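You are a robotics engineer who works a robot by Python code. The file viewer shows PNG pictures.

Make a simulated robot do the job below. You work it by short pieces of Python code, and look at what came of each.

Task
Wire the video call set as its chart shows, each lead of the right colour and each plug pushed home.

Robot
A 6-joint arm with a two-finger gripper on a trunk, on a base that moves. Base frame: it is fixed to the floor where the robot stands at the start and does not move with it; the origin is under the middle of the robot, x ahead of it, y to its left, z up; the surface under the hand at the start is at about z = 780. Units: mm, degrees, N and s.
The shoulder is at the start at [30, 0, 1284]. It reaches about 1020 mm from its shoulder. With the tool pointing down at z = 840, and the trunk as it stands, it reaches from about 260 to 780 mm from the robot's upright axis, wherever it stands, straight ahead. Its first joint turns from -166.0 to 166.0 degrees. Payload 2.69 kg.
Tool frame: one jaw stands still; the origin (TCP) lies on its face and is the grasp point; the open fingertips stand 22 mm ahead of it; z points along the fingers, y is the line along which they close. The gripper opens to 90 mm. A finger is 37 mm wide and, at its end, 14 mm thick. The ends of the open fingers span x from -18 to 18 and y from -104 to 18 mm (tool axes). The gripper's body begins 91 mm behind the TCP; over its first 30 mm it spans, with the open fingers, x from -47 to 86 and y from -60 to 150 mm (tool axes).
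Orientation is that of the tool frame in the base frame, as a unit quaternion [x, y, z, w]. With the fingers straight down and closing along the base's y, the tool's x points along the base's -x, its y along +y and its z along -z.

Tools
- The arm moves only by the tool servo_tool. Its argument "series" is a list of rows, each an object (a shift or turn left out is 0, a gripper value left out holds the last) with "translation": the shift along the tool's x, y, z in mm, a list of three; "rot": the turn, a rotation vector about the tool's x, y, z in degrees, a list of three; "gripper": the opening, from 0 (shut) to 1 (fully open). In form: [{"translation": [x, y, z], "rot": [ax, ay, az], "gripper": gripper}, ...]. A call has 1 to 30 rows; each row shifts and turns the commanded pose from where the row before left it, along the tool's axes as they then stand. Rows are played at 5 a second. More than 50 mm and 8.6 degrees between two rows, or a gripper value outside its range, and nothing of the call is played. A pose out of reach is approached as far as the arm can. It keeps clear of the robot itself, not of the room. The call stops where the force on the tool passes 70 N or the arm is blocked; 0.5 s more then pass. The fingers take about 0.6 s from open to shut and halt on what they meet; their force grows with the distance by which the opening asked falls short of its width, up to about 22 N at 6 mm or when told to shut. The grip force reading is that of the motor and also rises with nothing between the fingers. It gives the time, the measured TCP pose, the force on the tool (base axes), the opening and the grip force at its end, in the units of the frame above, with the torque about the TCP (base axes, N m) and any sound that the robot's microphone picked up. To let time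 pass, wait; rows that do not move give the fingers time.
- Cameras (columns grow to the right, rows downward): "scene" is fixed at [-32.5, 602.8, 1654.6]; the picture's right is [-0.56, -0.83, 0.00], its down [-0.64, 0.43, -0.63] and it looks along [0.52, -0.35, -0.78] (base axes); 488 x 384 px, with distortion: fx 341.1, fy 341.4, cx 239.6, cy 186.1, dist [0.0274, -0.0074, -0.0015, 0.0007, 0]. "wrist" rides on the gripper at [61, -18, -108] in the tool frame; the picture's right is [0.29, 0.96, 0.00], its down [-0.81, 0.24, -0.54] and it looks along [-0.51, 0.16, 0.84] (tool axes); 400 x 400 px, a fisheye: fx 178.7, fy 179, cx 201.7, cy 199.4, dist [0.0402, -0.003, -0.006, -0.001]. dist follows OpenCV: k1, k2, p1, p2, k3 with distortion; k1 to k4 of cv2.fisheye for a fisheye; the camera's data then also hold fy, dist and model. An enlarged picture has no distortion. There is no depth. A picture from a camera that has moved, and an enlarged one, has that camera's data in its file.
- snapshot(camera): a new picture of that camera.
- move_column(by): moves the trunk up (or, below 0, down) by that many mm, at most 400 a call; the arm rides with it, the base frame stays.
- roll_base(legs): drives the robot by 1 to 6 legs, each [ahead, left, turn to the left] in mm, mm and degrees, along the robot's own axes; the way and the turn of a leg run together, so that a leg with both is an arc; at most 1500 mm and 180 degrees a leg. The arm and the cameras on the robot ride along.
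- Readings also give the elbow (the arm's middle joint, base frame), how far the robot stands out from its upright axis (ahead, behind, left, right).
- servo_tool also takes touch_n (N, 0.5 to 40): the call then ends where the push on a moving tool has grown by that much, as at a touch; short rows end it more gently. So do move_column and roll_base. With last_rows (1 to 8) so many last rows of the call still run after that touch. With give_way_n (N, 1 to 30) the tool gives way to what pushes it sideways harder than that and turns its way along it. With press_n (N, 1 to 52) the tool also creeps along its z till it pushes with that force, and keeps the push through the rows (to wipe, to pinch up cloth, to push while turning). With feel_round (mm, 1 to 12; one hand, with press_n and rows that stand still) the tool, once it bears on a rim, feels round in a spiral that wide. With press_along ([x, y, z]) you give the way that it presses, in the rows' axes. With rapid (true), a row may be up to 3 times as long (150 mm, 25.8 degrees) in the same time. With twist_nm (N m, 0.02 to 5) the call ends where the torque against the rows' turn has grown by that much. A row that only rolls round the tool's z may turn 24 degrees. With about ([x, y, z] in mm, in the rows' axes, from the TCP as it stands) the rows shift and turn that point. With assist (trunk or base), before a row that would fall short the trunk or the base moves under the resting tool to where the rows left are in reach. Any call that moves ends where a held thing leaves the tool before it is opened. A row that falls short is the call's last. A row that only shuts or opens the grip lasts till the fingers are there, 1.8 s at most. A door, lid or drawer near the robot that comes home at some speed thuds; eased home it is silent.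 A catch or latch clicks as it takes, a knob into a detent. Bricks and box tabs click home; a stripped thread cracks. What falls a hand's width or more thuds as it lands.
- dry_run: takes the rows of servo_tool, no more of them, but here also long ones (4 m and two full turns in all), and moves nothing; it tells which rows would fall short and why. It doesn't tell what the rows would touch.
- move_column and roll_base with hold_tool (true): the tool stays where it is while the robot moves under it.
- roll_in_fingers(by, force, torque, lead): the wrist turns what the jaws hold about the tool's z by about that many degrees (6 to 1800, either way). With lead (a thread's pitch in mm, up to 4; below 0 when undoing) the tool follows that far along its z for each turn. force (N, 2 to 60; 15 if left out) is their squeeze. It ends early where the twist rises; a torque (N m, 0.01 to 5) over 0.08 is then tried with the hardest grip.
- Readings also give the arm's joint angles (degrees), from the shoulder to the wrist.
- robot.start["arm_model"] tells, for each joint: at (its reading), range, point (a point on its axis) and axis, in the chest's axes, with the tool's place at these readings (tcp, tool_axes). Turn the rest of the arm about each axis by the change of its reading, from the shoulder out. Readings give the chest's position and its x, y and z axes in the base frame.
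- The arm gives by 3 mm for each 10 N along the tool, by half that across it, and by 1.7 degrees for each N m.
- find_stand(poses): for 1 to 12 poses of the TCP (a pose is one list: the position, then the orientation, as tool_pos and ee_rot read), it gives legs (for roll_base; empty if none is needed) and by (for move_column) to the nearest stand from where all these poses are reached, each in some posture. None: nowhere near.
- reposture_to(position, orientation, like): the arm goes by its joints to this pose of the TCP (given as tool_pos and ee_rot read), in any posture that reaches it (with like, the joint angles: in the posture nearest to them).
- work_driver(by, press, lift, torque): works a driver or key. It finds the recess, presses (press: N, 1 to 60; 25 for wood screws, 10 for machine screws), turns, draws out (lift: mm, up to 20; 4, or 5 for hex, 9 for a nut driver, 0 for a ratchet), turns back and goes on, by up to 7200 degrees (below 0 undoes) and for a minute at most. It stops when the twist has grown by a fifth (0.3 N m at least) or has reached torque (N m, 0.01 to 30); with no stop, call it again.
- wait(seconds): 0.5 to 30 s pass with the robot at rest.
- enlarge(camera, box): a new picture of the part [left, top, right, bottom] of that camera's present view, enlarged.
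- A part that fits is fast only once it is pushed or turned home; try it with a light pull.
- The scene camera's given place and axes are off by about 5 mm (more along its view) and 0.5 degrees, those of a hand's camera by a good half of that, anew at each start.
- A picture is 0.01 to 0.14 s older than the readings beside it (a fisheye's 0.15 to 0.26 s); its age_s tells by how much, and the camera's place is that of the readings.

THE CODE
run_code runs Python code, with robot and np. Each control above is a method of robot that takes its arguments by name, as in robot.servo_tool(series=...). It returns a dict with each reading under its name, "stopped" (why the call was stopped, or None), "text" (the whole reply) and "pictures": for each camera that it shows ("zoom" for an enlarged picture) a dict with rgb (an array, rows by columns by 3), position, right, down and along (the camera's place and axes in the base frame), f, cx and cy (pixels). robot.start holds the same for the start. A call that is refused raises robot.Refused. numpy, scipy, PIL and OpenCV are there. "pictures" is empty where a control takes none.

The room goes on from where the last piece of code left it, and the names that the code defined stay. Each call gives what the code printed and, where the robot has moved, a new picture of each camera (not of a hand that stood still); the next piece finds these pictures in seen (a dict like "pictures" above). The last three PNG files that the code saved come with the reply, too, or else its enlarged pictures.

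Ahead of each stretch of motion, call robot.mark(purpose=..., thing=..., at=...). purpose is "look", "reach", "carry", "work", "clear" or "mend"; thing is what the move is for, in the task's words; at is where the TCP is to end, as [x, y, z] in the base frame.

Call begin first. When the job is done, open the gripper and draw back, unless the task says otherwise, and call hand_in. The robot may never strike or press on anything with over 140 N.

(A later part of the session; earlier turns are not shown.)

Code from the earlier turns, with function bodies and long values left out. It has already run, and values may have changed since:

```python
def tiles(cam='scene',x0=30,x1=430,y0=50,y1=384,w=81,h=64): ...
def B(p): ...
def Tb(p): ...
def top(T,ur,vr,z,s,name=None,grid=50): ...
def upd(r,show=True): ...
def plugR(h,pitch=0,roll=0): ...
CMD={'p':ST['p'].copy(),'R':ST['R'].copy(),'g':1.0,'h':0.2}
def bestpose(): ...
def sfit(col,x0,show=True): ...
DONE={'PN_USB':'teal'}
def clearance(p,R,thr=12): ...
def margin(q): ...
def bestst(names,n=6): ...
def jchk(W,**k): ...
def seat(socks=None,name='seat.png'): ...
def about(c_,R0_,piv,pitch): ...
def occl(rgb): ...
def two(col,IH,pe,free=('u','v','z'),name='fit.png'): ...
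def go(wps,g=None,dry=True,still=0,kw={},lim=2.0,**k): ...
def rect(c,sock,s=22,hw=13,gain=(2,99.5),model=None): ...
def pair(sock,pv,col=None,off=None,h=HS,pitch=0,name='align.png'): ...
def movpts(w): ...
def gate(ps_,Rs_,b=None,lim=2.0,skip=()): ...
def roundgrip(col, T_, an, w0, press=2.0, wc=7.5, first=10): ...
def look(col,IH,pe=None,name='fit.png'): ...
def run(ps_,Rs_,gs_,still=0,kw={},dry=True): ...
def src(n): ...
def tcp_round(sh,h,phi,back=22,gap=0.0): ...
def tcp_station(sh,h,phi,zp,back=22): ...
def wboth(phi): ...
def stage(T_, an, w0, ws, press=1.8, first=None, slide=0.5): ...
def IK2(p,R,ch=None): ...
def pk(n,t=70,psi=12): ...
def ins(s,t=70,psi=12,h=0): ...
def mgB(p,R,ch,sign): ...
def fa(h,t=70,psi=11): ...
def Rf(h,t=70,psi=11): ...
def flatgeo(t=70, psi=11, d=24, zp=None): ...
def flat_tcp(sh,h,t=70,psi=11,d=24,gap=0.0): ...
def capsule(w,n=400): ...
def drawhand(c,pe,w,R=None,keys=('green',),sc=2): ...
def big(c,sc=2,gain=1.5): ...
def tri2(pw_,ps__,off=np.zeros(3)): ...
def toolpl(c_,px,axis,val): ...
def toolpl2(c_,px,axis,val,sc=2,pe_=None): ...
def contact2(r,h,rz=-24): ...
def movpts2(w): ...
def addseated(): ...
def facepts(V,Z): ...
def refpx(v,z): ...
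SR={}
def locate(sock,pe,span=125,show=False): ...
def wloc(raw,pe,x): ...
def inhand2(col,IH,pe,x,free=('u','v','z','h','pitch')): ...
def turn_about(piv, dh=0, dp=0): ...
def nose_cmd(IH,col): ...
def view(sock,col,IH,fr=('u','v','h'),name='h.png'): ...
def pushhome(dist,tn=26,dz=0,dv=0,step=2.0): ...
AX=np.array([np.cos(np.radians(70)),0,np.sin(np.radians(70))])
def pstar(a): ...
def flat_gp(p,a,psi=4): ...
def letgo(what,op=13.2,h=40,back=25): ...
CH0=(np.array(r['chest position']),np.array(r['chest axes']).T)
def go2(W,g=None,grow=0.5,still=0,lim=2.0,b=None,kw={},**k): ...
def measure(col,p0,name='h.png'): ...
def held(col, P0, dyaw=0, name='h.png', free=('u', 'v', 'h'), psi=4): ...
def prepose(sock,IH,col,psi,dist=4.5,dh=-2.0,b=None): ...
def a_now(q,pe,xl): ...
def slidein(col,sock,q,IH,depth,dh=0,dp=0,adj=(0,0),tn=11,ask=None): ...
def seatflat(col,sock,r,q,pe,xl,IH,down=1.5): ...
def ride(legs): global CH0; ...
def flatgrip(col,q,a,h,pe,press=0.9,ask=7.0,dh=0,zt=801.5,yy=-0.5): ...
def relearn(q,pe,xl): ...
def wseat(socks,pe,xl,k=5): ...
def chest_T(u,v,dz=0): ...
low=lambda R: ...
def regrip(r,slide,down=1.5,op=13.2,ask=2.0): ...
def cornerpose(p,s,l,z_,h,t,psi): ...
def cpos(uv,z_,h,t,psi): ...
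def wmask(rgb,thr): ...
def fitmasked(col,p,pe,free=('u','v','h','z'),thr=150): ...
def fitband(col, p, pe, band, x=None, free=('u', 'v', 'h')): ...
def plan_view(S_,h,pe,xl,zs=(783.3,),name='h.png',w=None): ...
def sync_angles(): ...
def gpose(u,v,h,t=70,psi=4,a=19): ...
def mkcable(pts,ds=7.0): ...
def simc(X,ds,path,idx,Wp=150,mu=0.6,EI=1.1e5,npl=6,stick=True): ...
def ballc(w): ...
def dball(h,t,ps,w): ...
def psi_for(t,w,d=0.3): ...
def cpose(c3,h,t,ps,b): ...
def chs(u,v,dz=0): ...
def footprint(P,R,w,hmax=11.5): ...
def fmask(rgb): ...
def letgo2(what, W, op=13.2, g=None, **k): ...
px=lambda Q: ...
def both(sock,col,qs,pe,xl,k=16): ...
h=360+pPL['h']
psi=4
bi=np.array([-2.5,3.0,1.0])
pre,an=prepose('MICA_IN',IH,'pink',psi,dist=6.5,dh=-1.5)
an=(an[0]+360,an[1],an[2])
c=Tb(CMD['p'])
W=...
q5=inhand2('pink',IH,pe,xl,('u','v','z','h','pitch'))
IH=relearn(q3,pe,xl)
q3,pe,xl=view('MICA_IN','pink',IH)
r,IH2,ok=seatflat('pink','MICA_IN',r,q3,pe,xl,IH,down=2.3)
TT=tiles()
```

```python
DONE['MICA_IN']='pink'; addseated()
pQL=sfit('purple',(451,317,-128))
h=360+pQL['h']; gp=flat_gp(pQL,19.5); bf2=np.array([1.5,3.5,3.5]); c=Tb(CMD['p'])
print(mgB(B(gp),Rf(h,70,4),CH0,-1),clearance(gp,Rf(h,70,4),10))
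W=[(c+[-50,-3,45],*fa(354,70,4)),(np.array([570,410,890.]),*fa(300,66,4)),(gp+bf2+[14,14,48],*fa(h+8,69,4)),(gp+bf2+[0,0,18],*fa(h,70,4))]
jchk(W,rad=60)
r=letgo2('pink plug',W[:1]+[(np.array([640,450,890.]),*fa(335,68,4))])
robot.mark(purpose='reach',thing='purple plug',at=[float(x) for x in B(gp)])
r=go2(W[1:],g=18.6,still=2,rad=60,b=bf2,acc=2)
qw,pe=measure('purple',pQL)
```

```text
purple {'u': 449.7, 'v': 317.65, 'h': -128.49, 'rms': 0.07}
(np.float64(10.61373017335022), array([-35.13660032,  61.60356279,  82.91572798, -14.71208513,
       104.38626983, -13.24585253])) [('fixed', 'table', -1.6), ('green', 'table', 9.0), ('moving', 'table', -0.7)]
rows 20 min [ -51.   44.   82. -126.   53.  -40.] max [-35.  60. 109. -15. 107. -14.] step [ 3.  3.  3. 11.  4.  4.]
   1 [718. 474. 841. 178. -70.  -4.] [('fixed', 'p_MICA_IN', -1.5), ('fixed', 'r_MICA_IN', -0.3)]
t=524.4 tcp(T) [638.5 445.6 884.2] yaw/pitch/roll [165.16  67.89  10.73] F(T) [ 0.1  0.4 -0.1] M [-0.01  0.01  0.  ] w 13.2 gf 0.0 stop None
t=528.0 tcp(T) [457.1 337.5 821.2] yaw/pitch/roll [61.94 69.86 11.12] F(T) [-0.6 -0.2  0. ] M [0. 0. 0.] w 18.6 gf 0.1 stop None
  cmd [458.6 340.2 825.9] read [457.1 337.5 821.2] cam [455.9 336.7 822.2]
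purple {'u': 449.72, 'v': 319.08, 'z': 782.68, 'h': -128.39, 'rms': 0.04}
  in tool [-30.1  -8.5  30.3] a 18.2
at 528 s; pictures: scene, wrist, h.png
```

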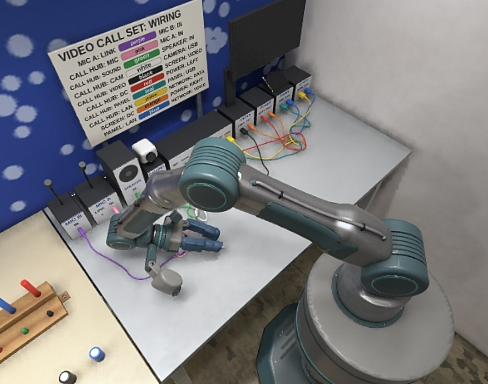

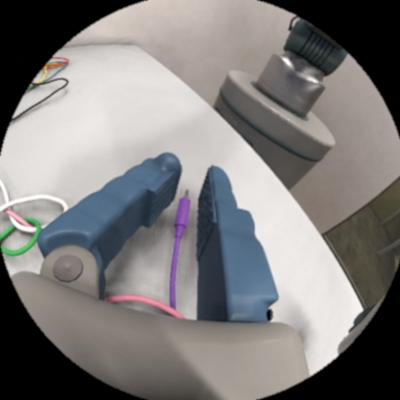

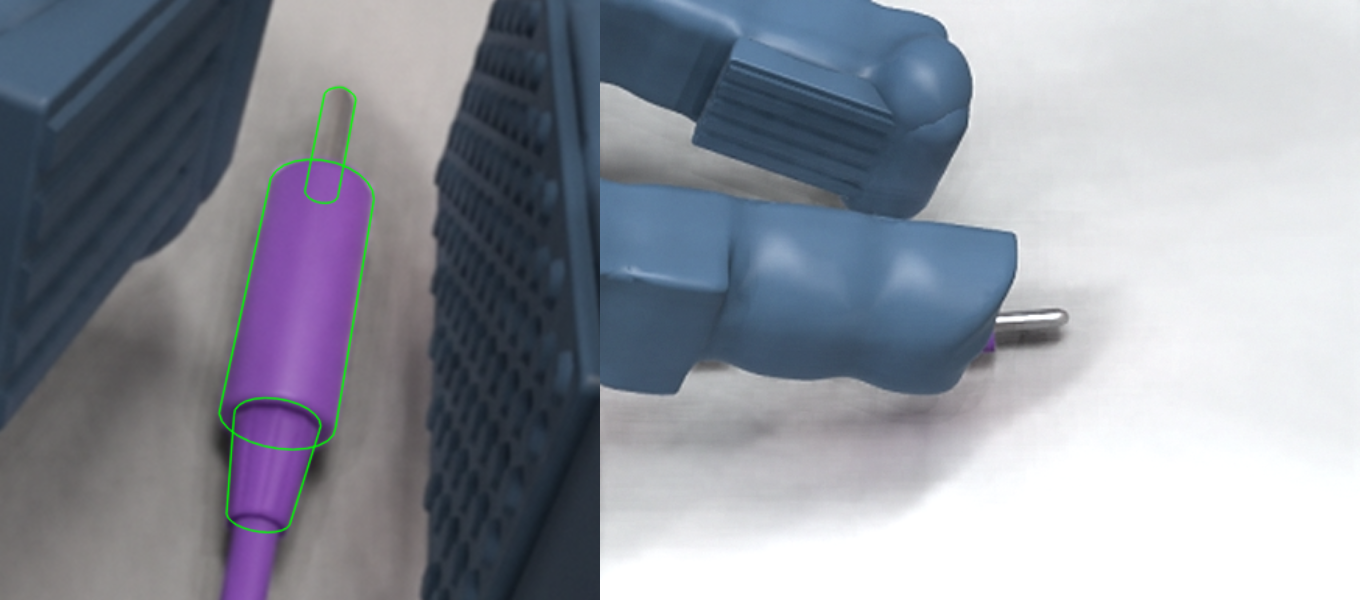

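```python
r,ok=flatgrip('purple',qw,19.8,h,pe,dh=0,zt=801.3,press=1.2,yy=0.0)
print(ok,r['width'],r['finger_force'])
IH=held('purple',pstar(19)+[0,1.7,0])
```

```text
move [  0.8   1.5 -21.4] by reading 20.4
t=529.8 tcp(T) [457.7 338.4 801.5] yaw/pitch/roll [62.28 70.09 11.34] F(T) [-0.6 -0.5  5.1] M [-0.01  0.08  0.01] w 14.6 gf 0.1 stop None
  F fwd/left/up [ 0.6 -0.5  4.4] M [-60. -57.  10.] contact fwd 9.7 left -10.8
t=530.8 tcp(T) [457.7 338.4 801.5] yaw/pitch/roll [62.34 70.14 11.59] F(T) [-1.2 -1.5  6.1] M [-0.07  0.08 -0.02] w 9.2 gf 13.6 stop None
True 9.2 13.6
purple {'u': 448.62, 'v': 320.36, 'h': -128.18, 'rms': 0.03}
  predicted {'u': 449.43, 'v': 320.51, 'z': 784.03, 'h': -128.54, 'pitch': -0.52, 'roll': 0.09}
  in tool [-9.5 -5.1 24.3] a 19.6 yaw in hand 0.4
at 531 s; pictures: scene, wrist, h.png
```

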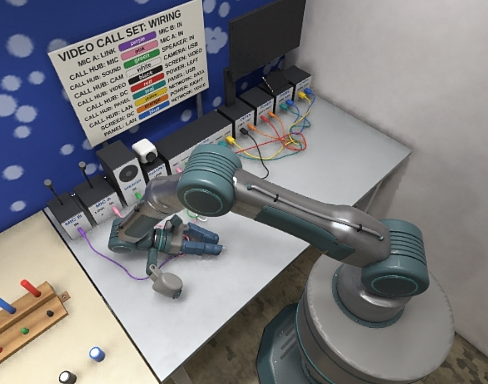

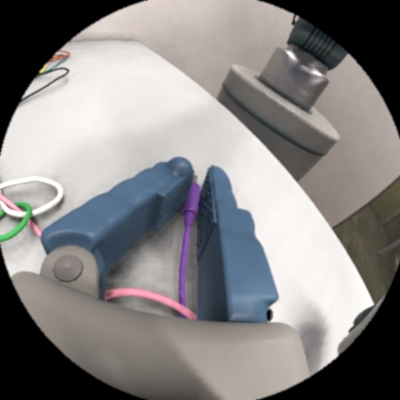

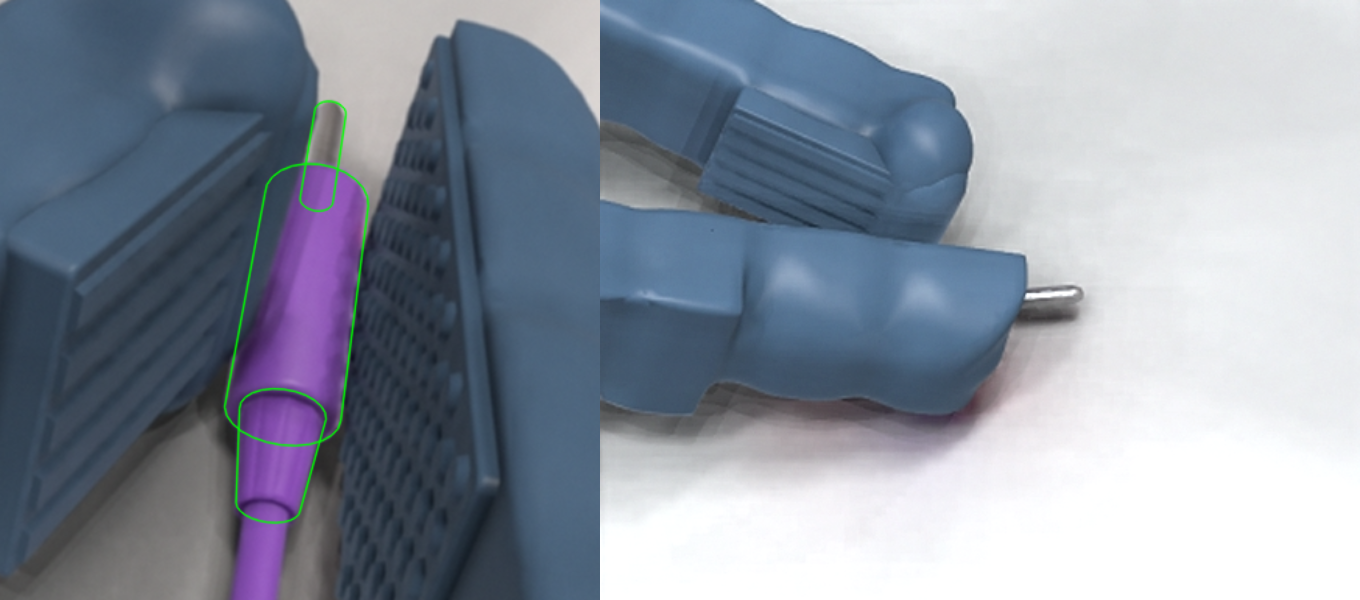

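```python
IH=(IH[0],Rf(0,70,4).T@plugR(0.6)); psi=4; bi=np.array([-2.0,3.0,2.0])
pre,an=prepose('MICA_LINK',IH,'purple',psi,dist=6.5,dh=-1.2); an=(an[0]+360,an[1],an[2]); c=Tb(CMD['p'])
W=[(c+[2,3,30],*fa(h+2,68,4)),(np.array([505,375,880.]),*fa(272,64,4)),(np.array([590,455,885.]),*fa(322,66,4)),(np.array([660,500,858.]),*fa(353,70,4)),(pre+[-24,-1,4],*an),(pre+[-8,0,0.3],*an),(pre,*an)]
jchk(W,vmax=32,wmax=7.5,rad=60)
robot.mark(purpose='carry',thing='purple plug to MIC A LINK',at=[float(x) for x in B(pre-bi)])
r=go2(W,still=2,b=bi-[0,0,1],lim=1,vmax=32,wmax=7.5,rad=60)
q3,pe,xl=view('MICA_LINK','purple',IH)
q5=inhand2('purple',IH,pe,xl,('u','v','z','h','pitch'))
cs,cw=both('MICA_LINK','purple',[q3,q5],pe,xl)
```

```text
rows 22 min [ -53.   45.   82. -122.   53.  -40.] max [-36.  61. 107. -15. 105. -14.] step [ 3.  2.  3. 10.  4.  3.]
   1 [460. 342. 812.  52. -69.  -4.] [('fixed', 'table', 1.5), ('moving', 'table', 2.5)]
t=535.8 tcp(T) [714.6 510.5 834.1] yaw/pitch/roll [-170.04   69.61   12.36] F(T) [ 0.6  0.3 -0.2] M [ 0.01 -0.03 -0.02] w 9.0 gf 12.8 stop None
  cmd [718.1 512.2 835.6] read [714.6 510.5 834.1] cam [716.8 509.4 831.7]
  located by 17 patches; shift [ 3.98 -0.52  2.22] rot [-0.2  -0.17 -0.04] rms 0.25 [838, 860]
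purple {'u': 739.75, 'v': 512.64, 'h': -0.78, 'rms': 0.03}
   from [739.72 512.17 817.91] nose [753.75 512.45 817.92]
    socket-nose [ 6.59 -0.34 -1.98]
purple {'u': 740.61, 'v': 512.35, 'z': 816.98, 'h': -0.76, 'pitch': -0.86, 'rms': 0.03}
   from [739.72 512.17 817.91] nose [754.61 512.17 817.19]
at 536 s; pictures: scene, wrist, h.png, a.png
```

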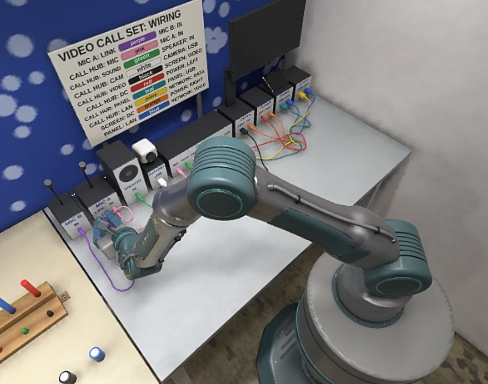

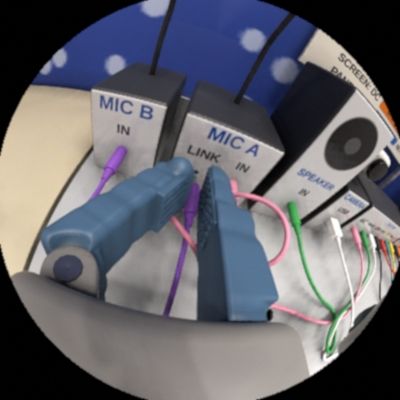

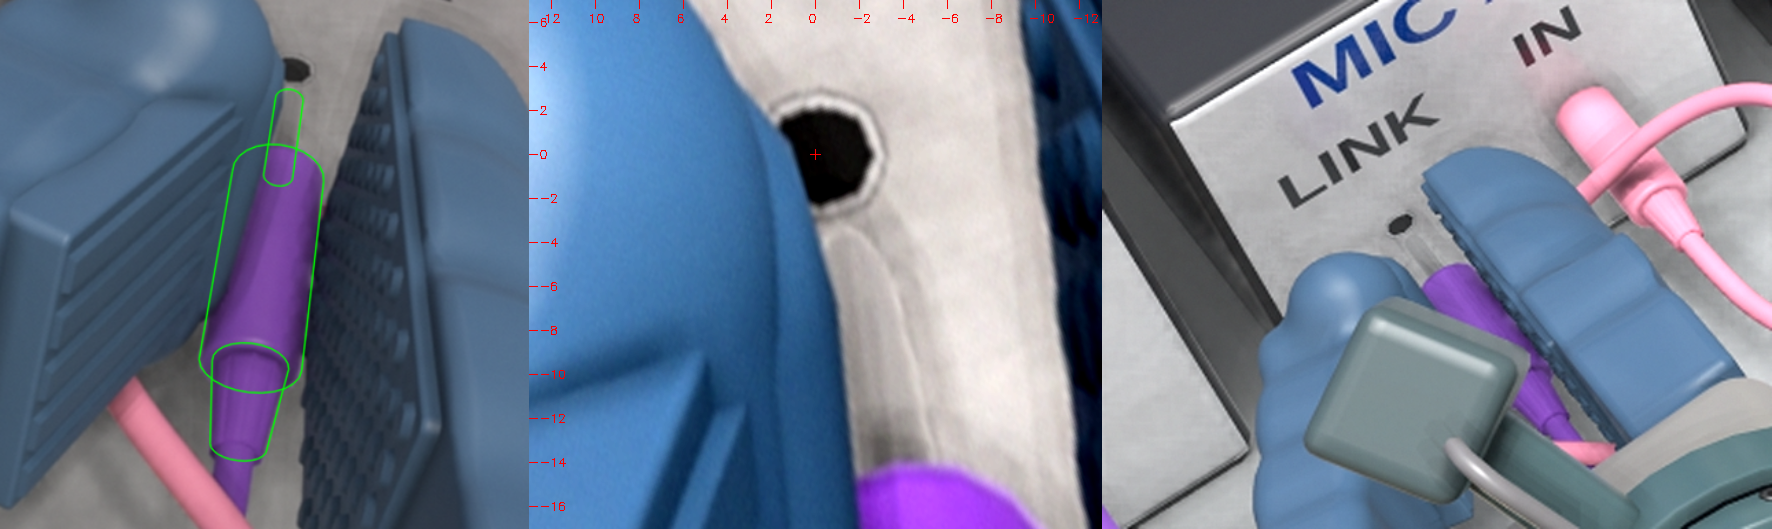

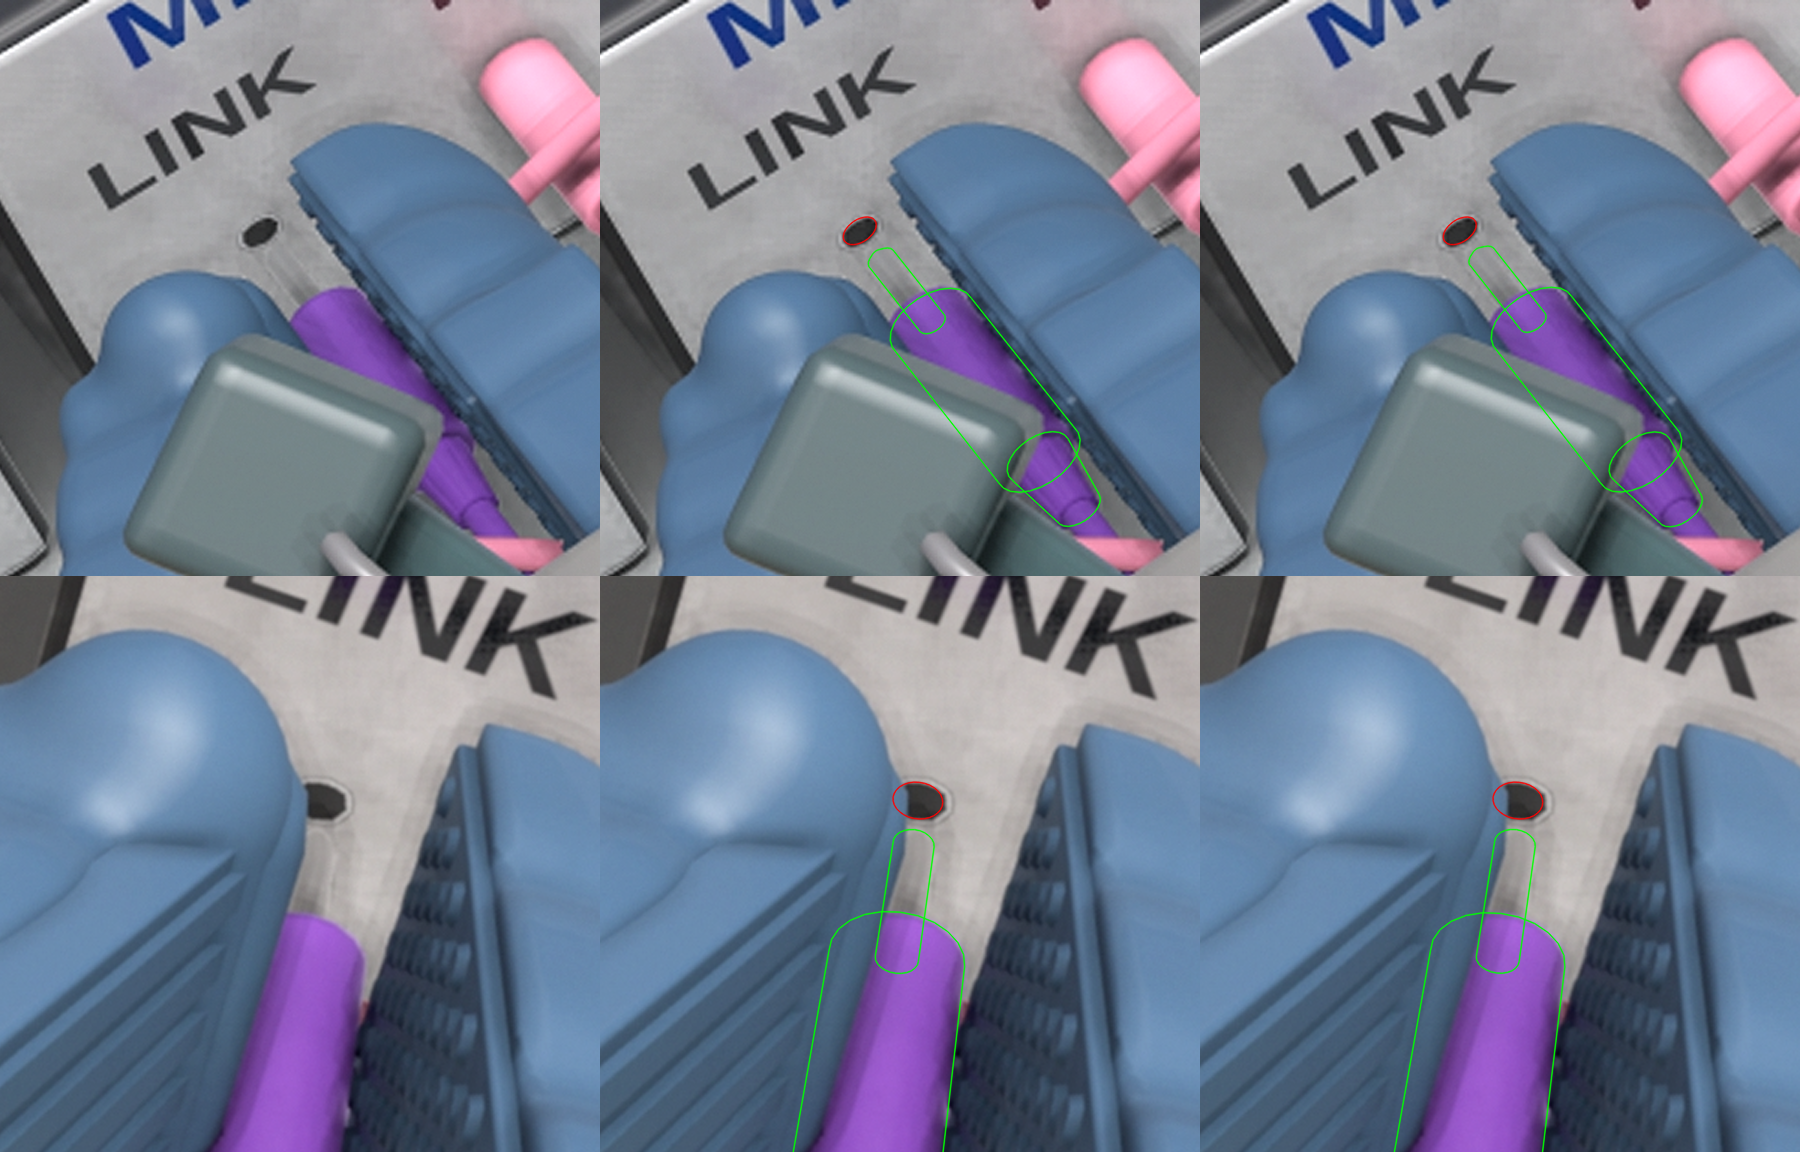

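```python
qm={k:0.6*q5[k]+0.4*q3[k] for k in ('u','v','z','h','pitch','roll','nose')}
IH=relearn(qm,pe,xl); print('a',IH[0]@AX,IH[0].round(1),(SR['MICA_LINK']-qm['nose']).round(2))
r=slidein('purple','MICA_LINK',qm,IH,8.8,dh=0.2)
q3,pe,xl=view('MICA_LINK','purple',IH)
cs,cw=both('MICA_LINK','purple',[q3],pe,xl,k=12)
```

```text
a 20.481576861943235 [-9.4 -4.9 25.2] [ 6.07 -0.16 -1.54]
t=538.4 tcp(T) [730.4 508.4 830.3] yaw/pitch/roll [-169.97   69.38   12.36] F(T) [-10.3  -2.4   0.8] M [-0.04  0.12 -0.06] w 9.0 gf 12.7 stop None
  F [-9.7 -2.4  1.5] []
  cmd [736.  511.8 834.1] read [730.4 508.4 830.3] cam [732.1 509.3 829.1]
  located by 14 patches; shift [4.34 0.26 3.  ] rot [-0.07 -0.13 -0.07] rms 0.22 [838, 860]
purple {'u': 755.72, 'v': 511.73, 'h': -1.27, 'rms': 0.04}
   from [756.36 511.92 815.11] nose [769.71 511.42 815.18]
    socket-nose [-9.38  0.7   0.76]
at 538 s; pictures: scene, wrist, h.png, a.png
```

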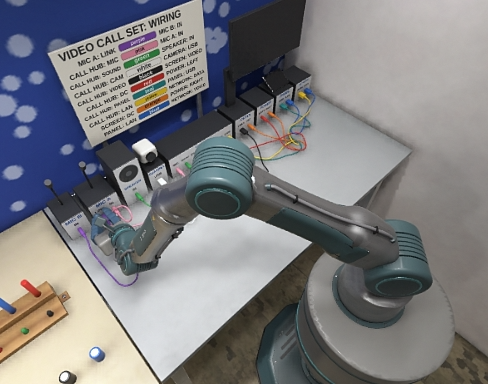

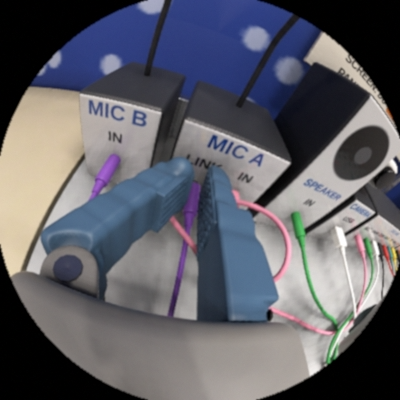

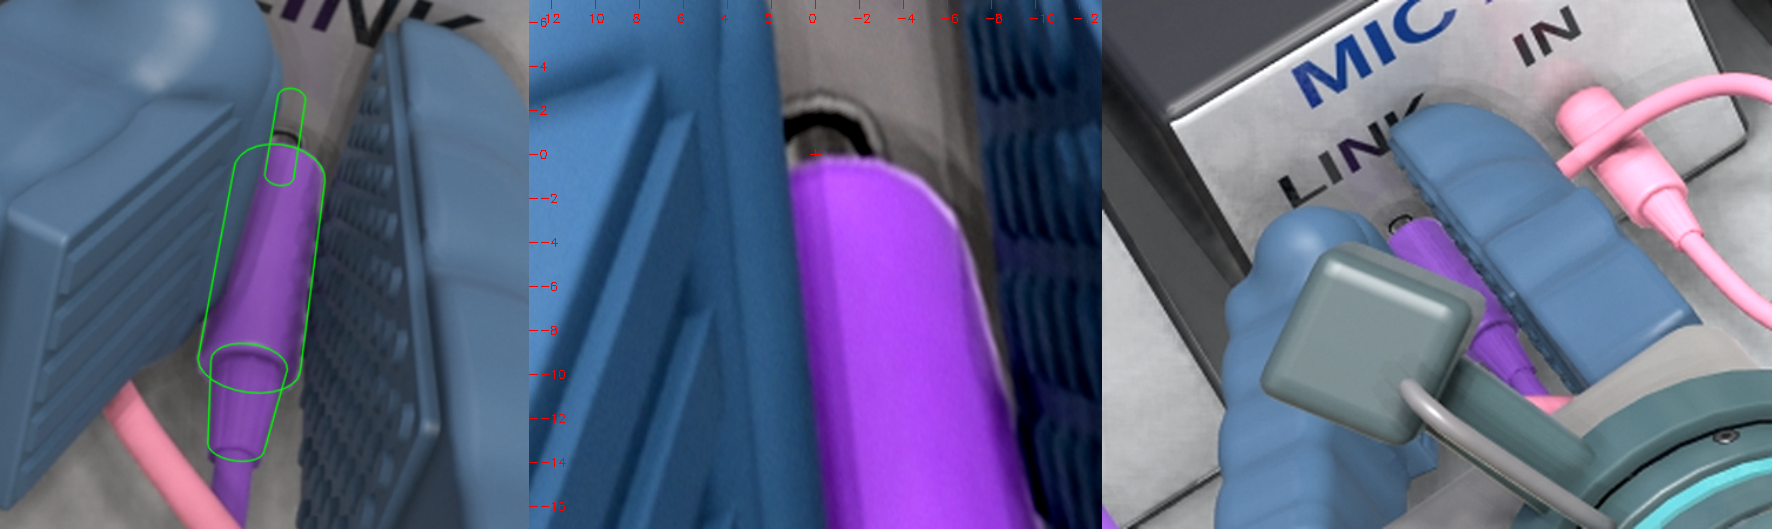

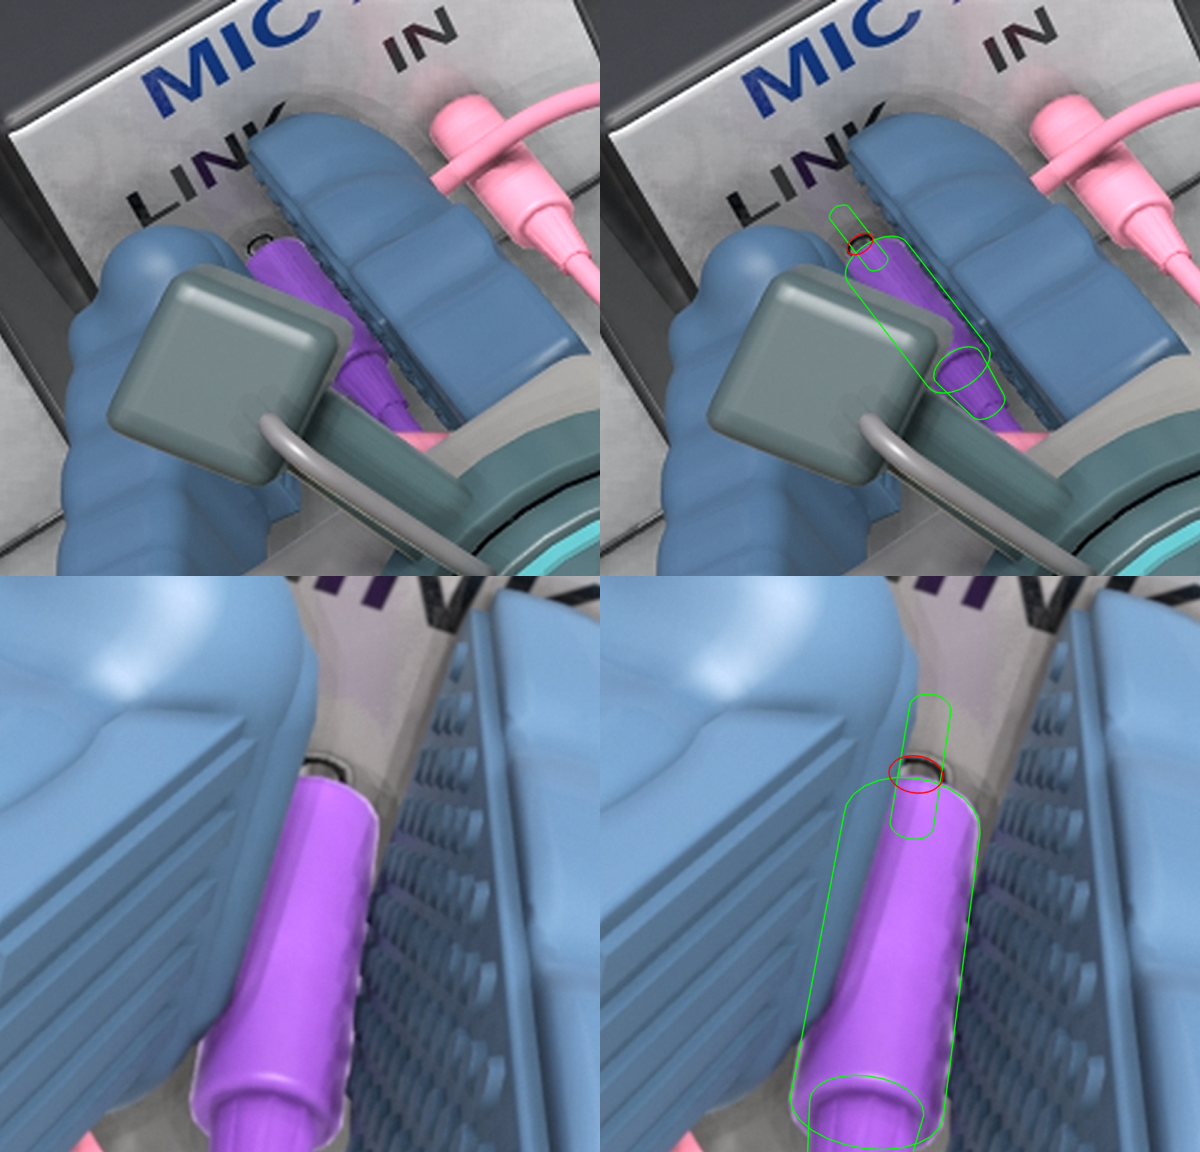

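```python
r,IH2,ok=seatflat('purple','MICA_LINK',r,q3,pe,xl,IH,down=2.0); print(ok)
```

```text
a 20.1
t=540.9 tcp(T) [721.7 507.5 828.2] yaw/pitch/roll [-169.92   69.46   11.99] F(T) [-0.2 -2.1 -0.6] M [-0.02  0.04 -0.04] w 9.7 gf 17.3 stop None
  cmd [724.  511.7 832.1] read [721.7 507.5 828.2] cam [723.2 508.2 826.2]
  located by 16 patches; shift [4.42 0.02 2.86] rot [-0.01 -0.17 -0.05] rms 0.21 [838, 860]
purple {'u': 756.5, 'v': 511.55, 'h': 1.02, 'rms': 0.04}
   from [755.42 510.66 814.82] nose [770.49 511.8  814.91]
    socket-nose [-10.16   0.31   1.03]
  depth 10.2 a 29.6 F [-0.2 -1.3 -0.2]
t=542.8 tcp(T) [727.8 508.2 827.1] yaw/pitch/roll [-169.95   69.05   11.87] F(T) [-16.2  -1.5   2. ] M [-0.06  0.17 -0.09] w 9.2 gf 16.5 stop None heard: snap
  F [-15.9  -2.3   1.6] ['heard: snap']
t=543.9 tcp(T) [727.6 508.2 827. ] yaw/pitch/roll [-170.     69.73   12.  ] F(T) [ 7.2 -0.1 -0.4] M [-0.02 -0.04 -0.04] w 9.2 gf 17.1 stop None
  pull [ 5.9 -0.1 -0.3] back 9.3
  cmd [726.5 511.5 832. ] read [727.6 508.2 827. ] cam [729.1 507.9 827.8]
  located by 15 patches; shift [3.43 0.26 2.41] rot [-0.05 -0.15 -0.04] rms 0.22 [838, 860]
purple {'u': 761.48, 'v': 511.52, 'h': -0.16, 'rms': 0.04}
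   from [760.36 511.02 814.66] nose [775.48 511.48 814.81]
    socket-nose [-15.14   0.63   1.13]
True
at 544 s; pictures: scene, wrist, h.png
```

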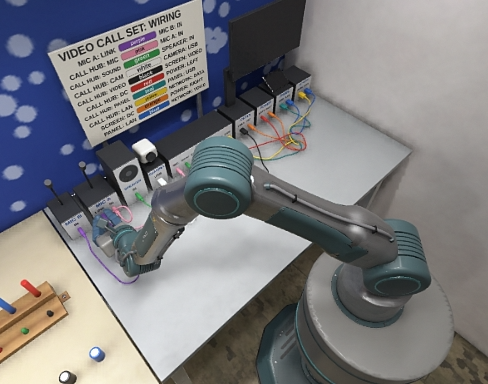

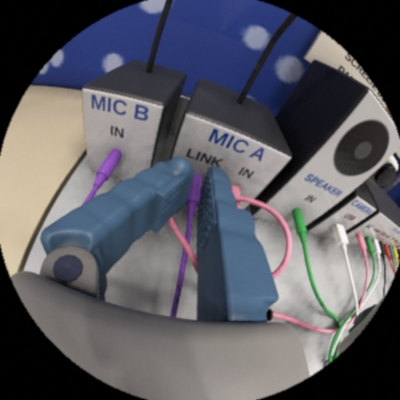

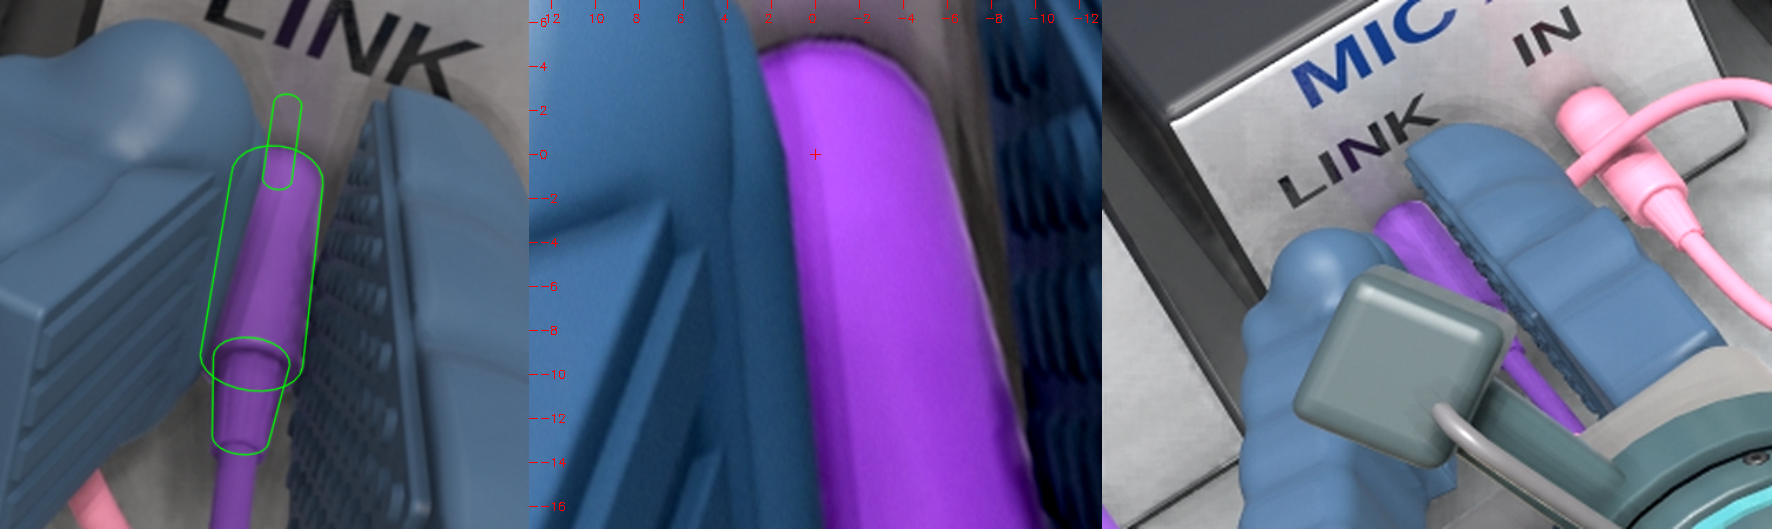

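```python
DONE['MICA_LINK']='purple'; addseated()
r=letgo('purple plug',h=62,back=45)
r=upd(robot.wait(seconds=0.5))
pe=bestpose(); xl=locate('MICA_LINK',pe); wseat(['MICB_IN','MICA_LINK','MICA_IN','SPK_IN'],pe,xl,k=6)
```

```text
t=545.5 tcp(T) [681.5 507.6 889.2] yaw/pitch/roll [-170.04   69.58   11.8 ] F(T) [0.6 0.5 0.3] M [-0.04 -0.02  0.  ] w 13.2 gf 0.1 stop None
t=546.0 tcp(T) [682.1 508.4 890.1] yaw/pitch/roll [-169.86   69.56   12.06] F(T) [-0.4  0.9 -0.3] M [ 0.02 -0.01 -0.02] w 13.2 gf 0.1 stop None
  located by 12 patches; shift [ 3.87 -0.2   1.63] rot [ 0.03 -0.1   0.03] rms 0.15 [838, 860]
MICB_IN purple gap -0.06 dv 0.05 yaw -0.4 rms 0.03
MICA_LINK purple gap 0.38 dv -0.17 yaw -0.4 rms 0.03
MICA_IN no fit
SPK_IN green gap 0.07 dv -0.64 yaw 0.3 rms 0.06
at 546 s; pictures: scene, wrist, w.png
```

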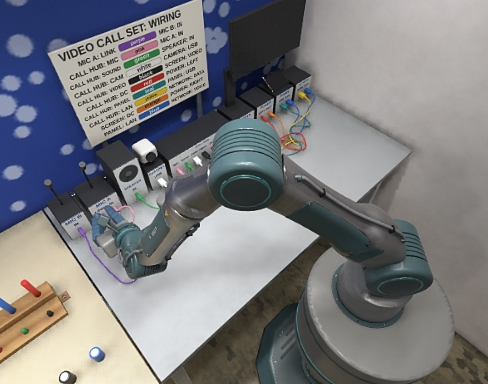

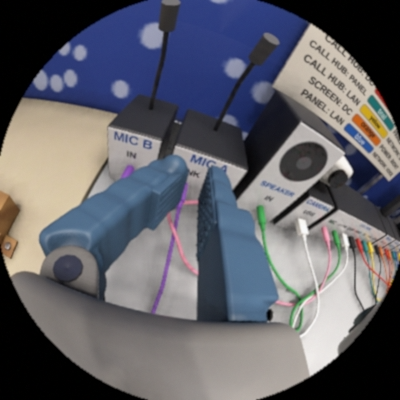

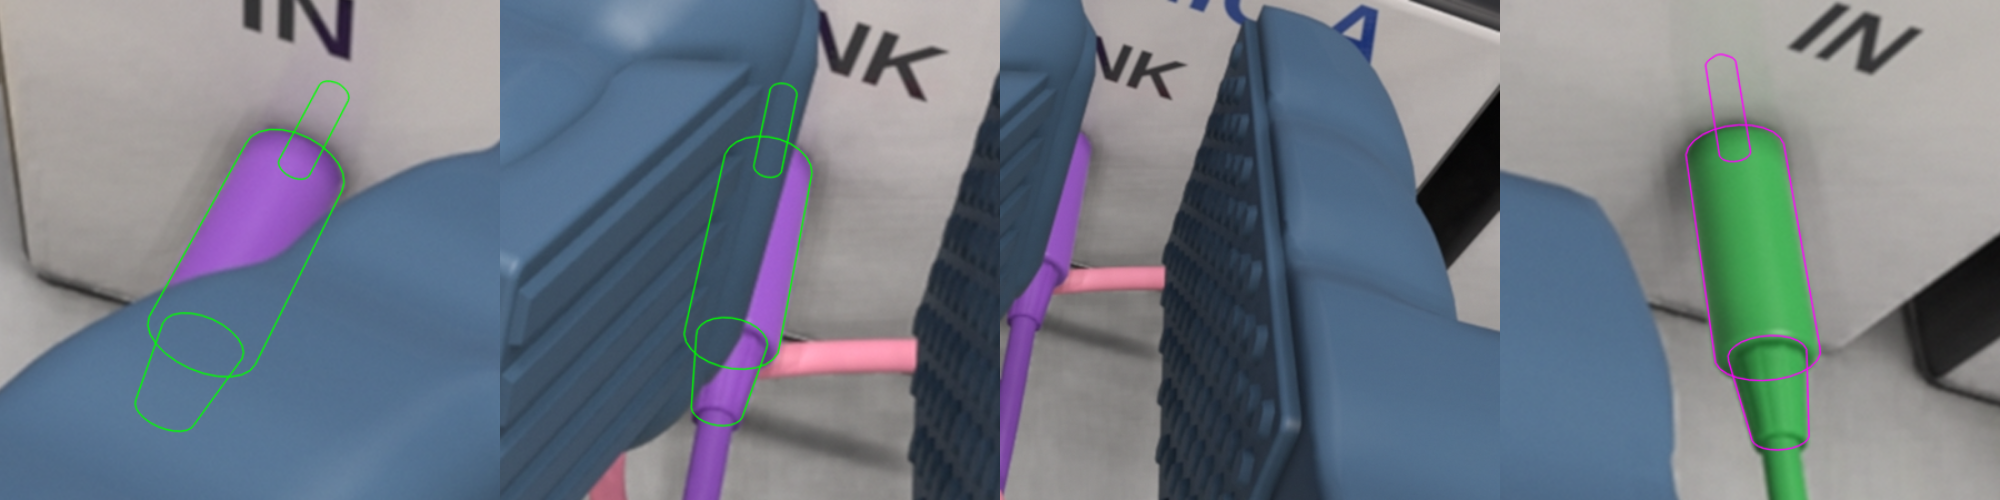

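```python
W=[(np.array([610,440,945.]),*fa(345,68,3)),(np.array([540,180,965.]),*fa(312,62,1)),(np.array([510,-20,950.]),*fa(300,60,0))]
jchk(W,rad=80)
robot.mark(purpose='clear',thing='video call set',at=[float(x) for x in B(W[-1][0])])
r=go2(W,g=90,grow=0.3,still=2,rad=80)
order=['MICB_IN','MICA_LINK','MICA_IN','SPK_IN','CAM_USB','H_MIC','H_SOUND','H_CAM','H_VIDEO','H_DC','H_PANEL','H_LAN','S_VIDEO','S_DC','P_LEFT','P_RIGHT','PN_USB','PN_LAN','N_DATA','N_VOICE']
print(len(DONE),set(order)==set(DONE))
o=seat(order[:12],'s1.png'); o2=seat(order[12:],'s2.png')
TT=tiles(); im=top(TT,(430,830),(-470,650),800,1.7,'top.png',grid=0)
```

```text
rows 16 min [ -48.   13.  108. -116.   51.  -35.] max [ -2.  42. 143. -87.  61. -27.] step [7. 4. 4. 6. 2. 1.]
t=549.9 tcp(T) [510.  -26.9 946.9] yaw/pitch/roll [120.76  60.16   0.46] F(T) [-0.6  0.1  0.2] M [-0.01  0.07  0.01] w 90.3 gf 0.0 stop None
20 True
MICB_IN   purple  out by -0.2  dv 0.4  rms 0.06
MICA_LINK purple  out by 0.2  dv 0.1  rms 0.04
MICA_IN   pink    out by -0.1  dv 0.3  rms 0.20
SPK_IN    green   out by 0.3  dv -0.2  rms 0.06
CAM_USB   white   out by 0.3  dv 0.2  rms 0.50
H_MIC     pink    out by -0.3  dv 0.0  rms 0.06
H_SOUND   green   out by 0.1  dv 0.2  rms 0.06
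H_CAM     white   out by 0.6  dv 3.0  rms 0.34
H_VIDEO   black   out by 1.0  dv 1.0  rms 0.17
H_DC      red     out by -0.4  dv -1.4  rms 0.13
H_PANEL   teal    out by 0.7  dv -0.3  rms 0.07
H_LAN     yellow  out by 0.4  dv -0.1  rms 0.06
S_VIDEO   black   out by -0.0  dv 0.2  rms 0.13
S_DC      orange  out by -0.0  dv 0.3  rms 0.06
P_LEFT    red     out by -0.1  dv 0.8  rms 0.10
P_RIGHT   orange  out by 0.5  dv -0.6  rms 0.08
PN_USB    teal    out by 0.6  dv -0.6  rms 0.06
PN_LAN    blue    out by 0.4  dv 0.1  rms 0.09
N_DATA    yellow  out by 0.5  dv 0.6  rms 0.08
N_VOICE   blue    out by 0.5  dv 0.8  rms 0.13
at 550 s; pictures: scene, wrist, s1.png, s2.png, top.png
```

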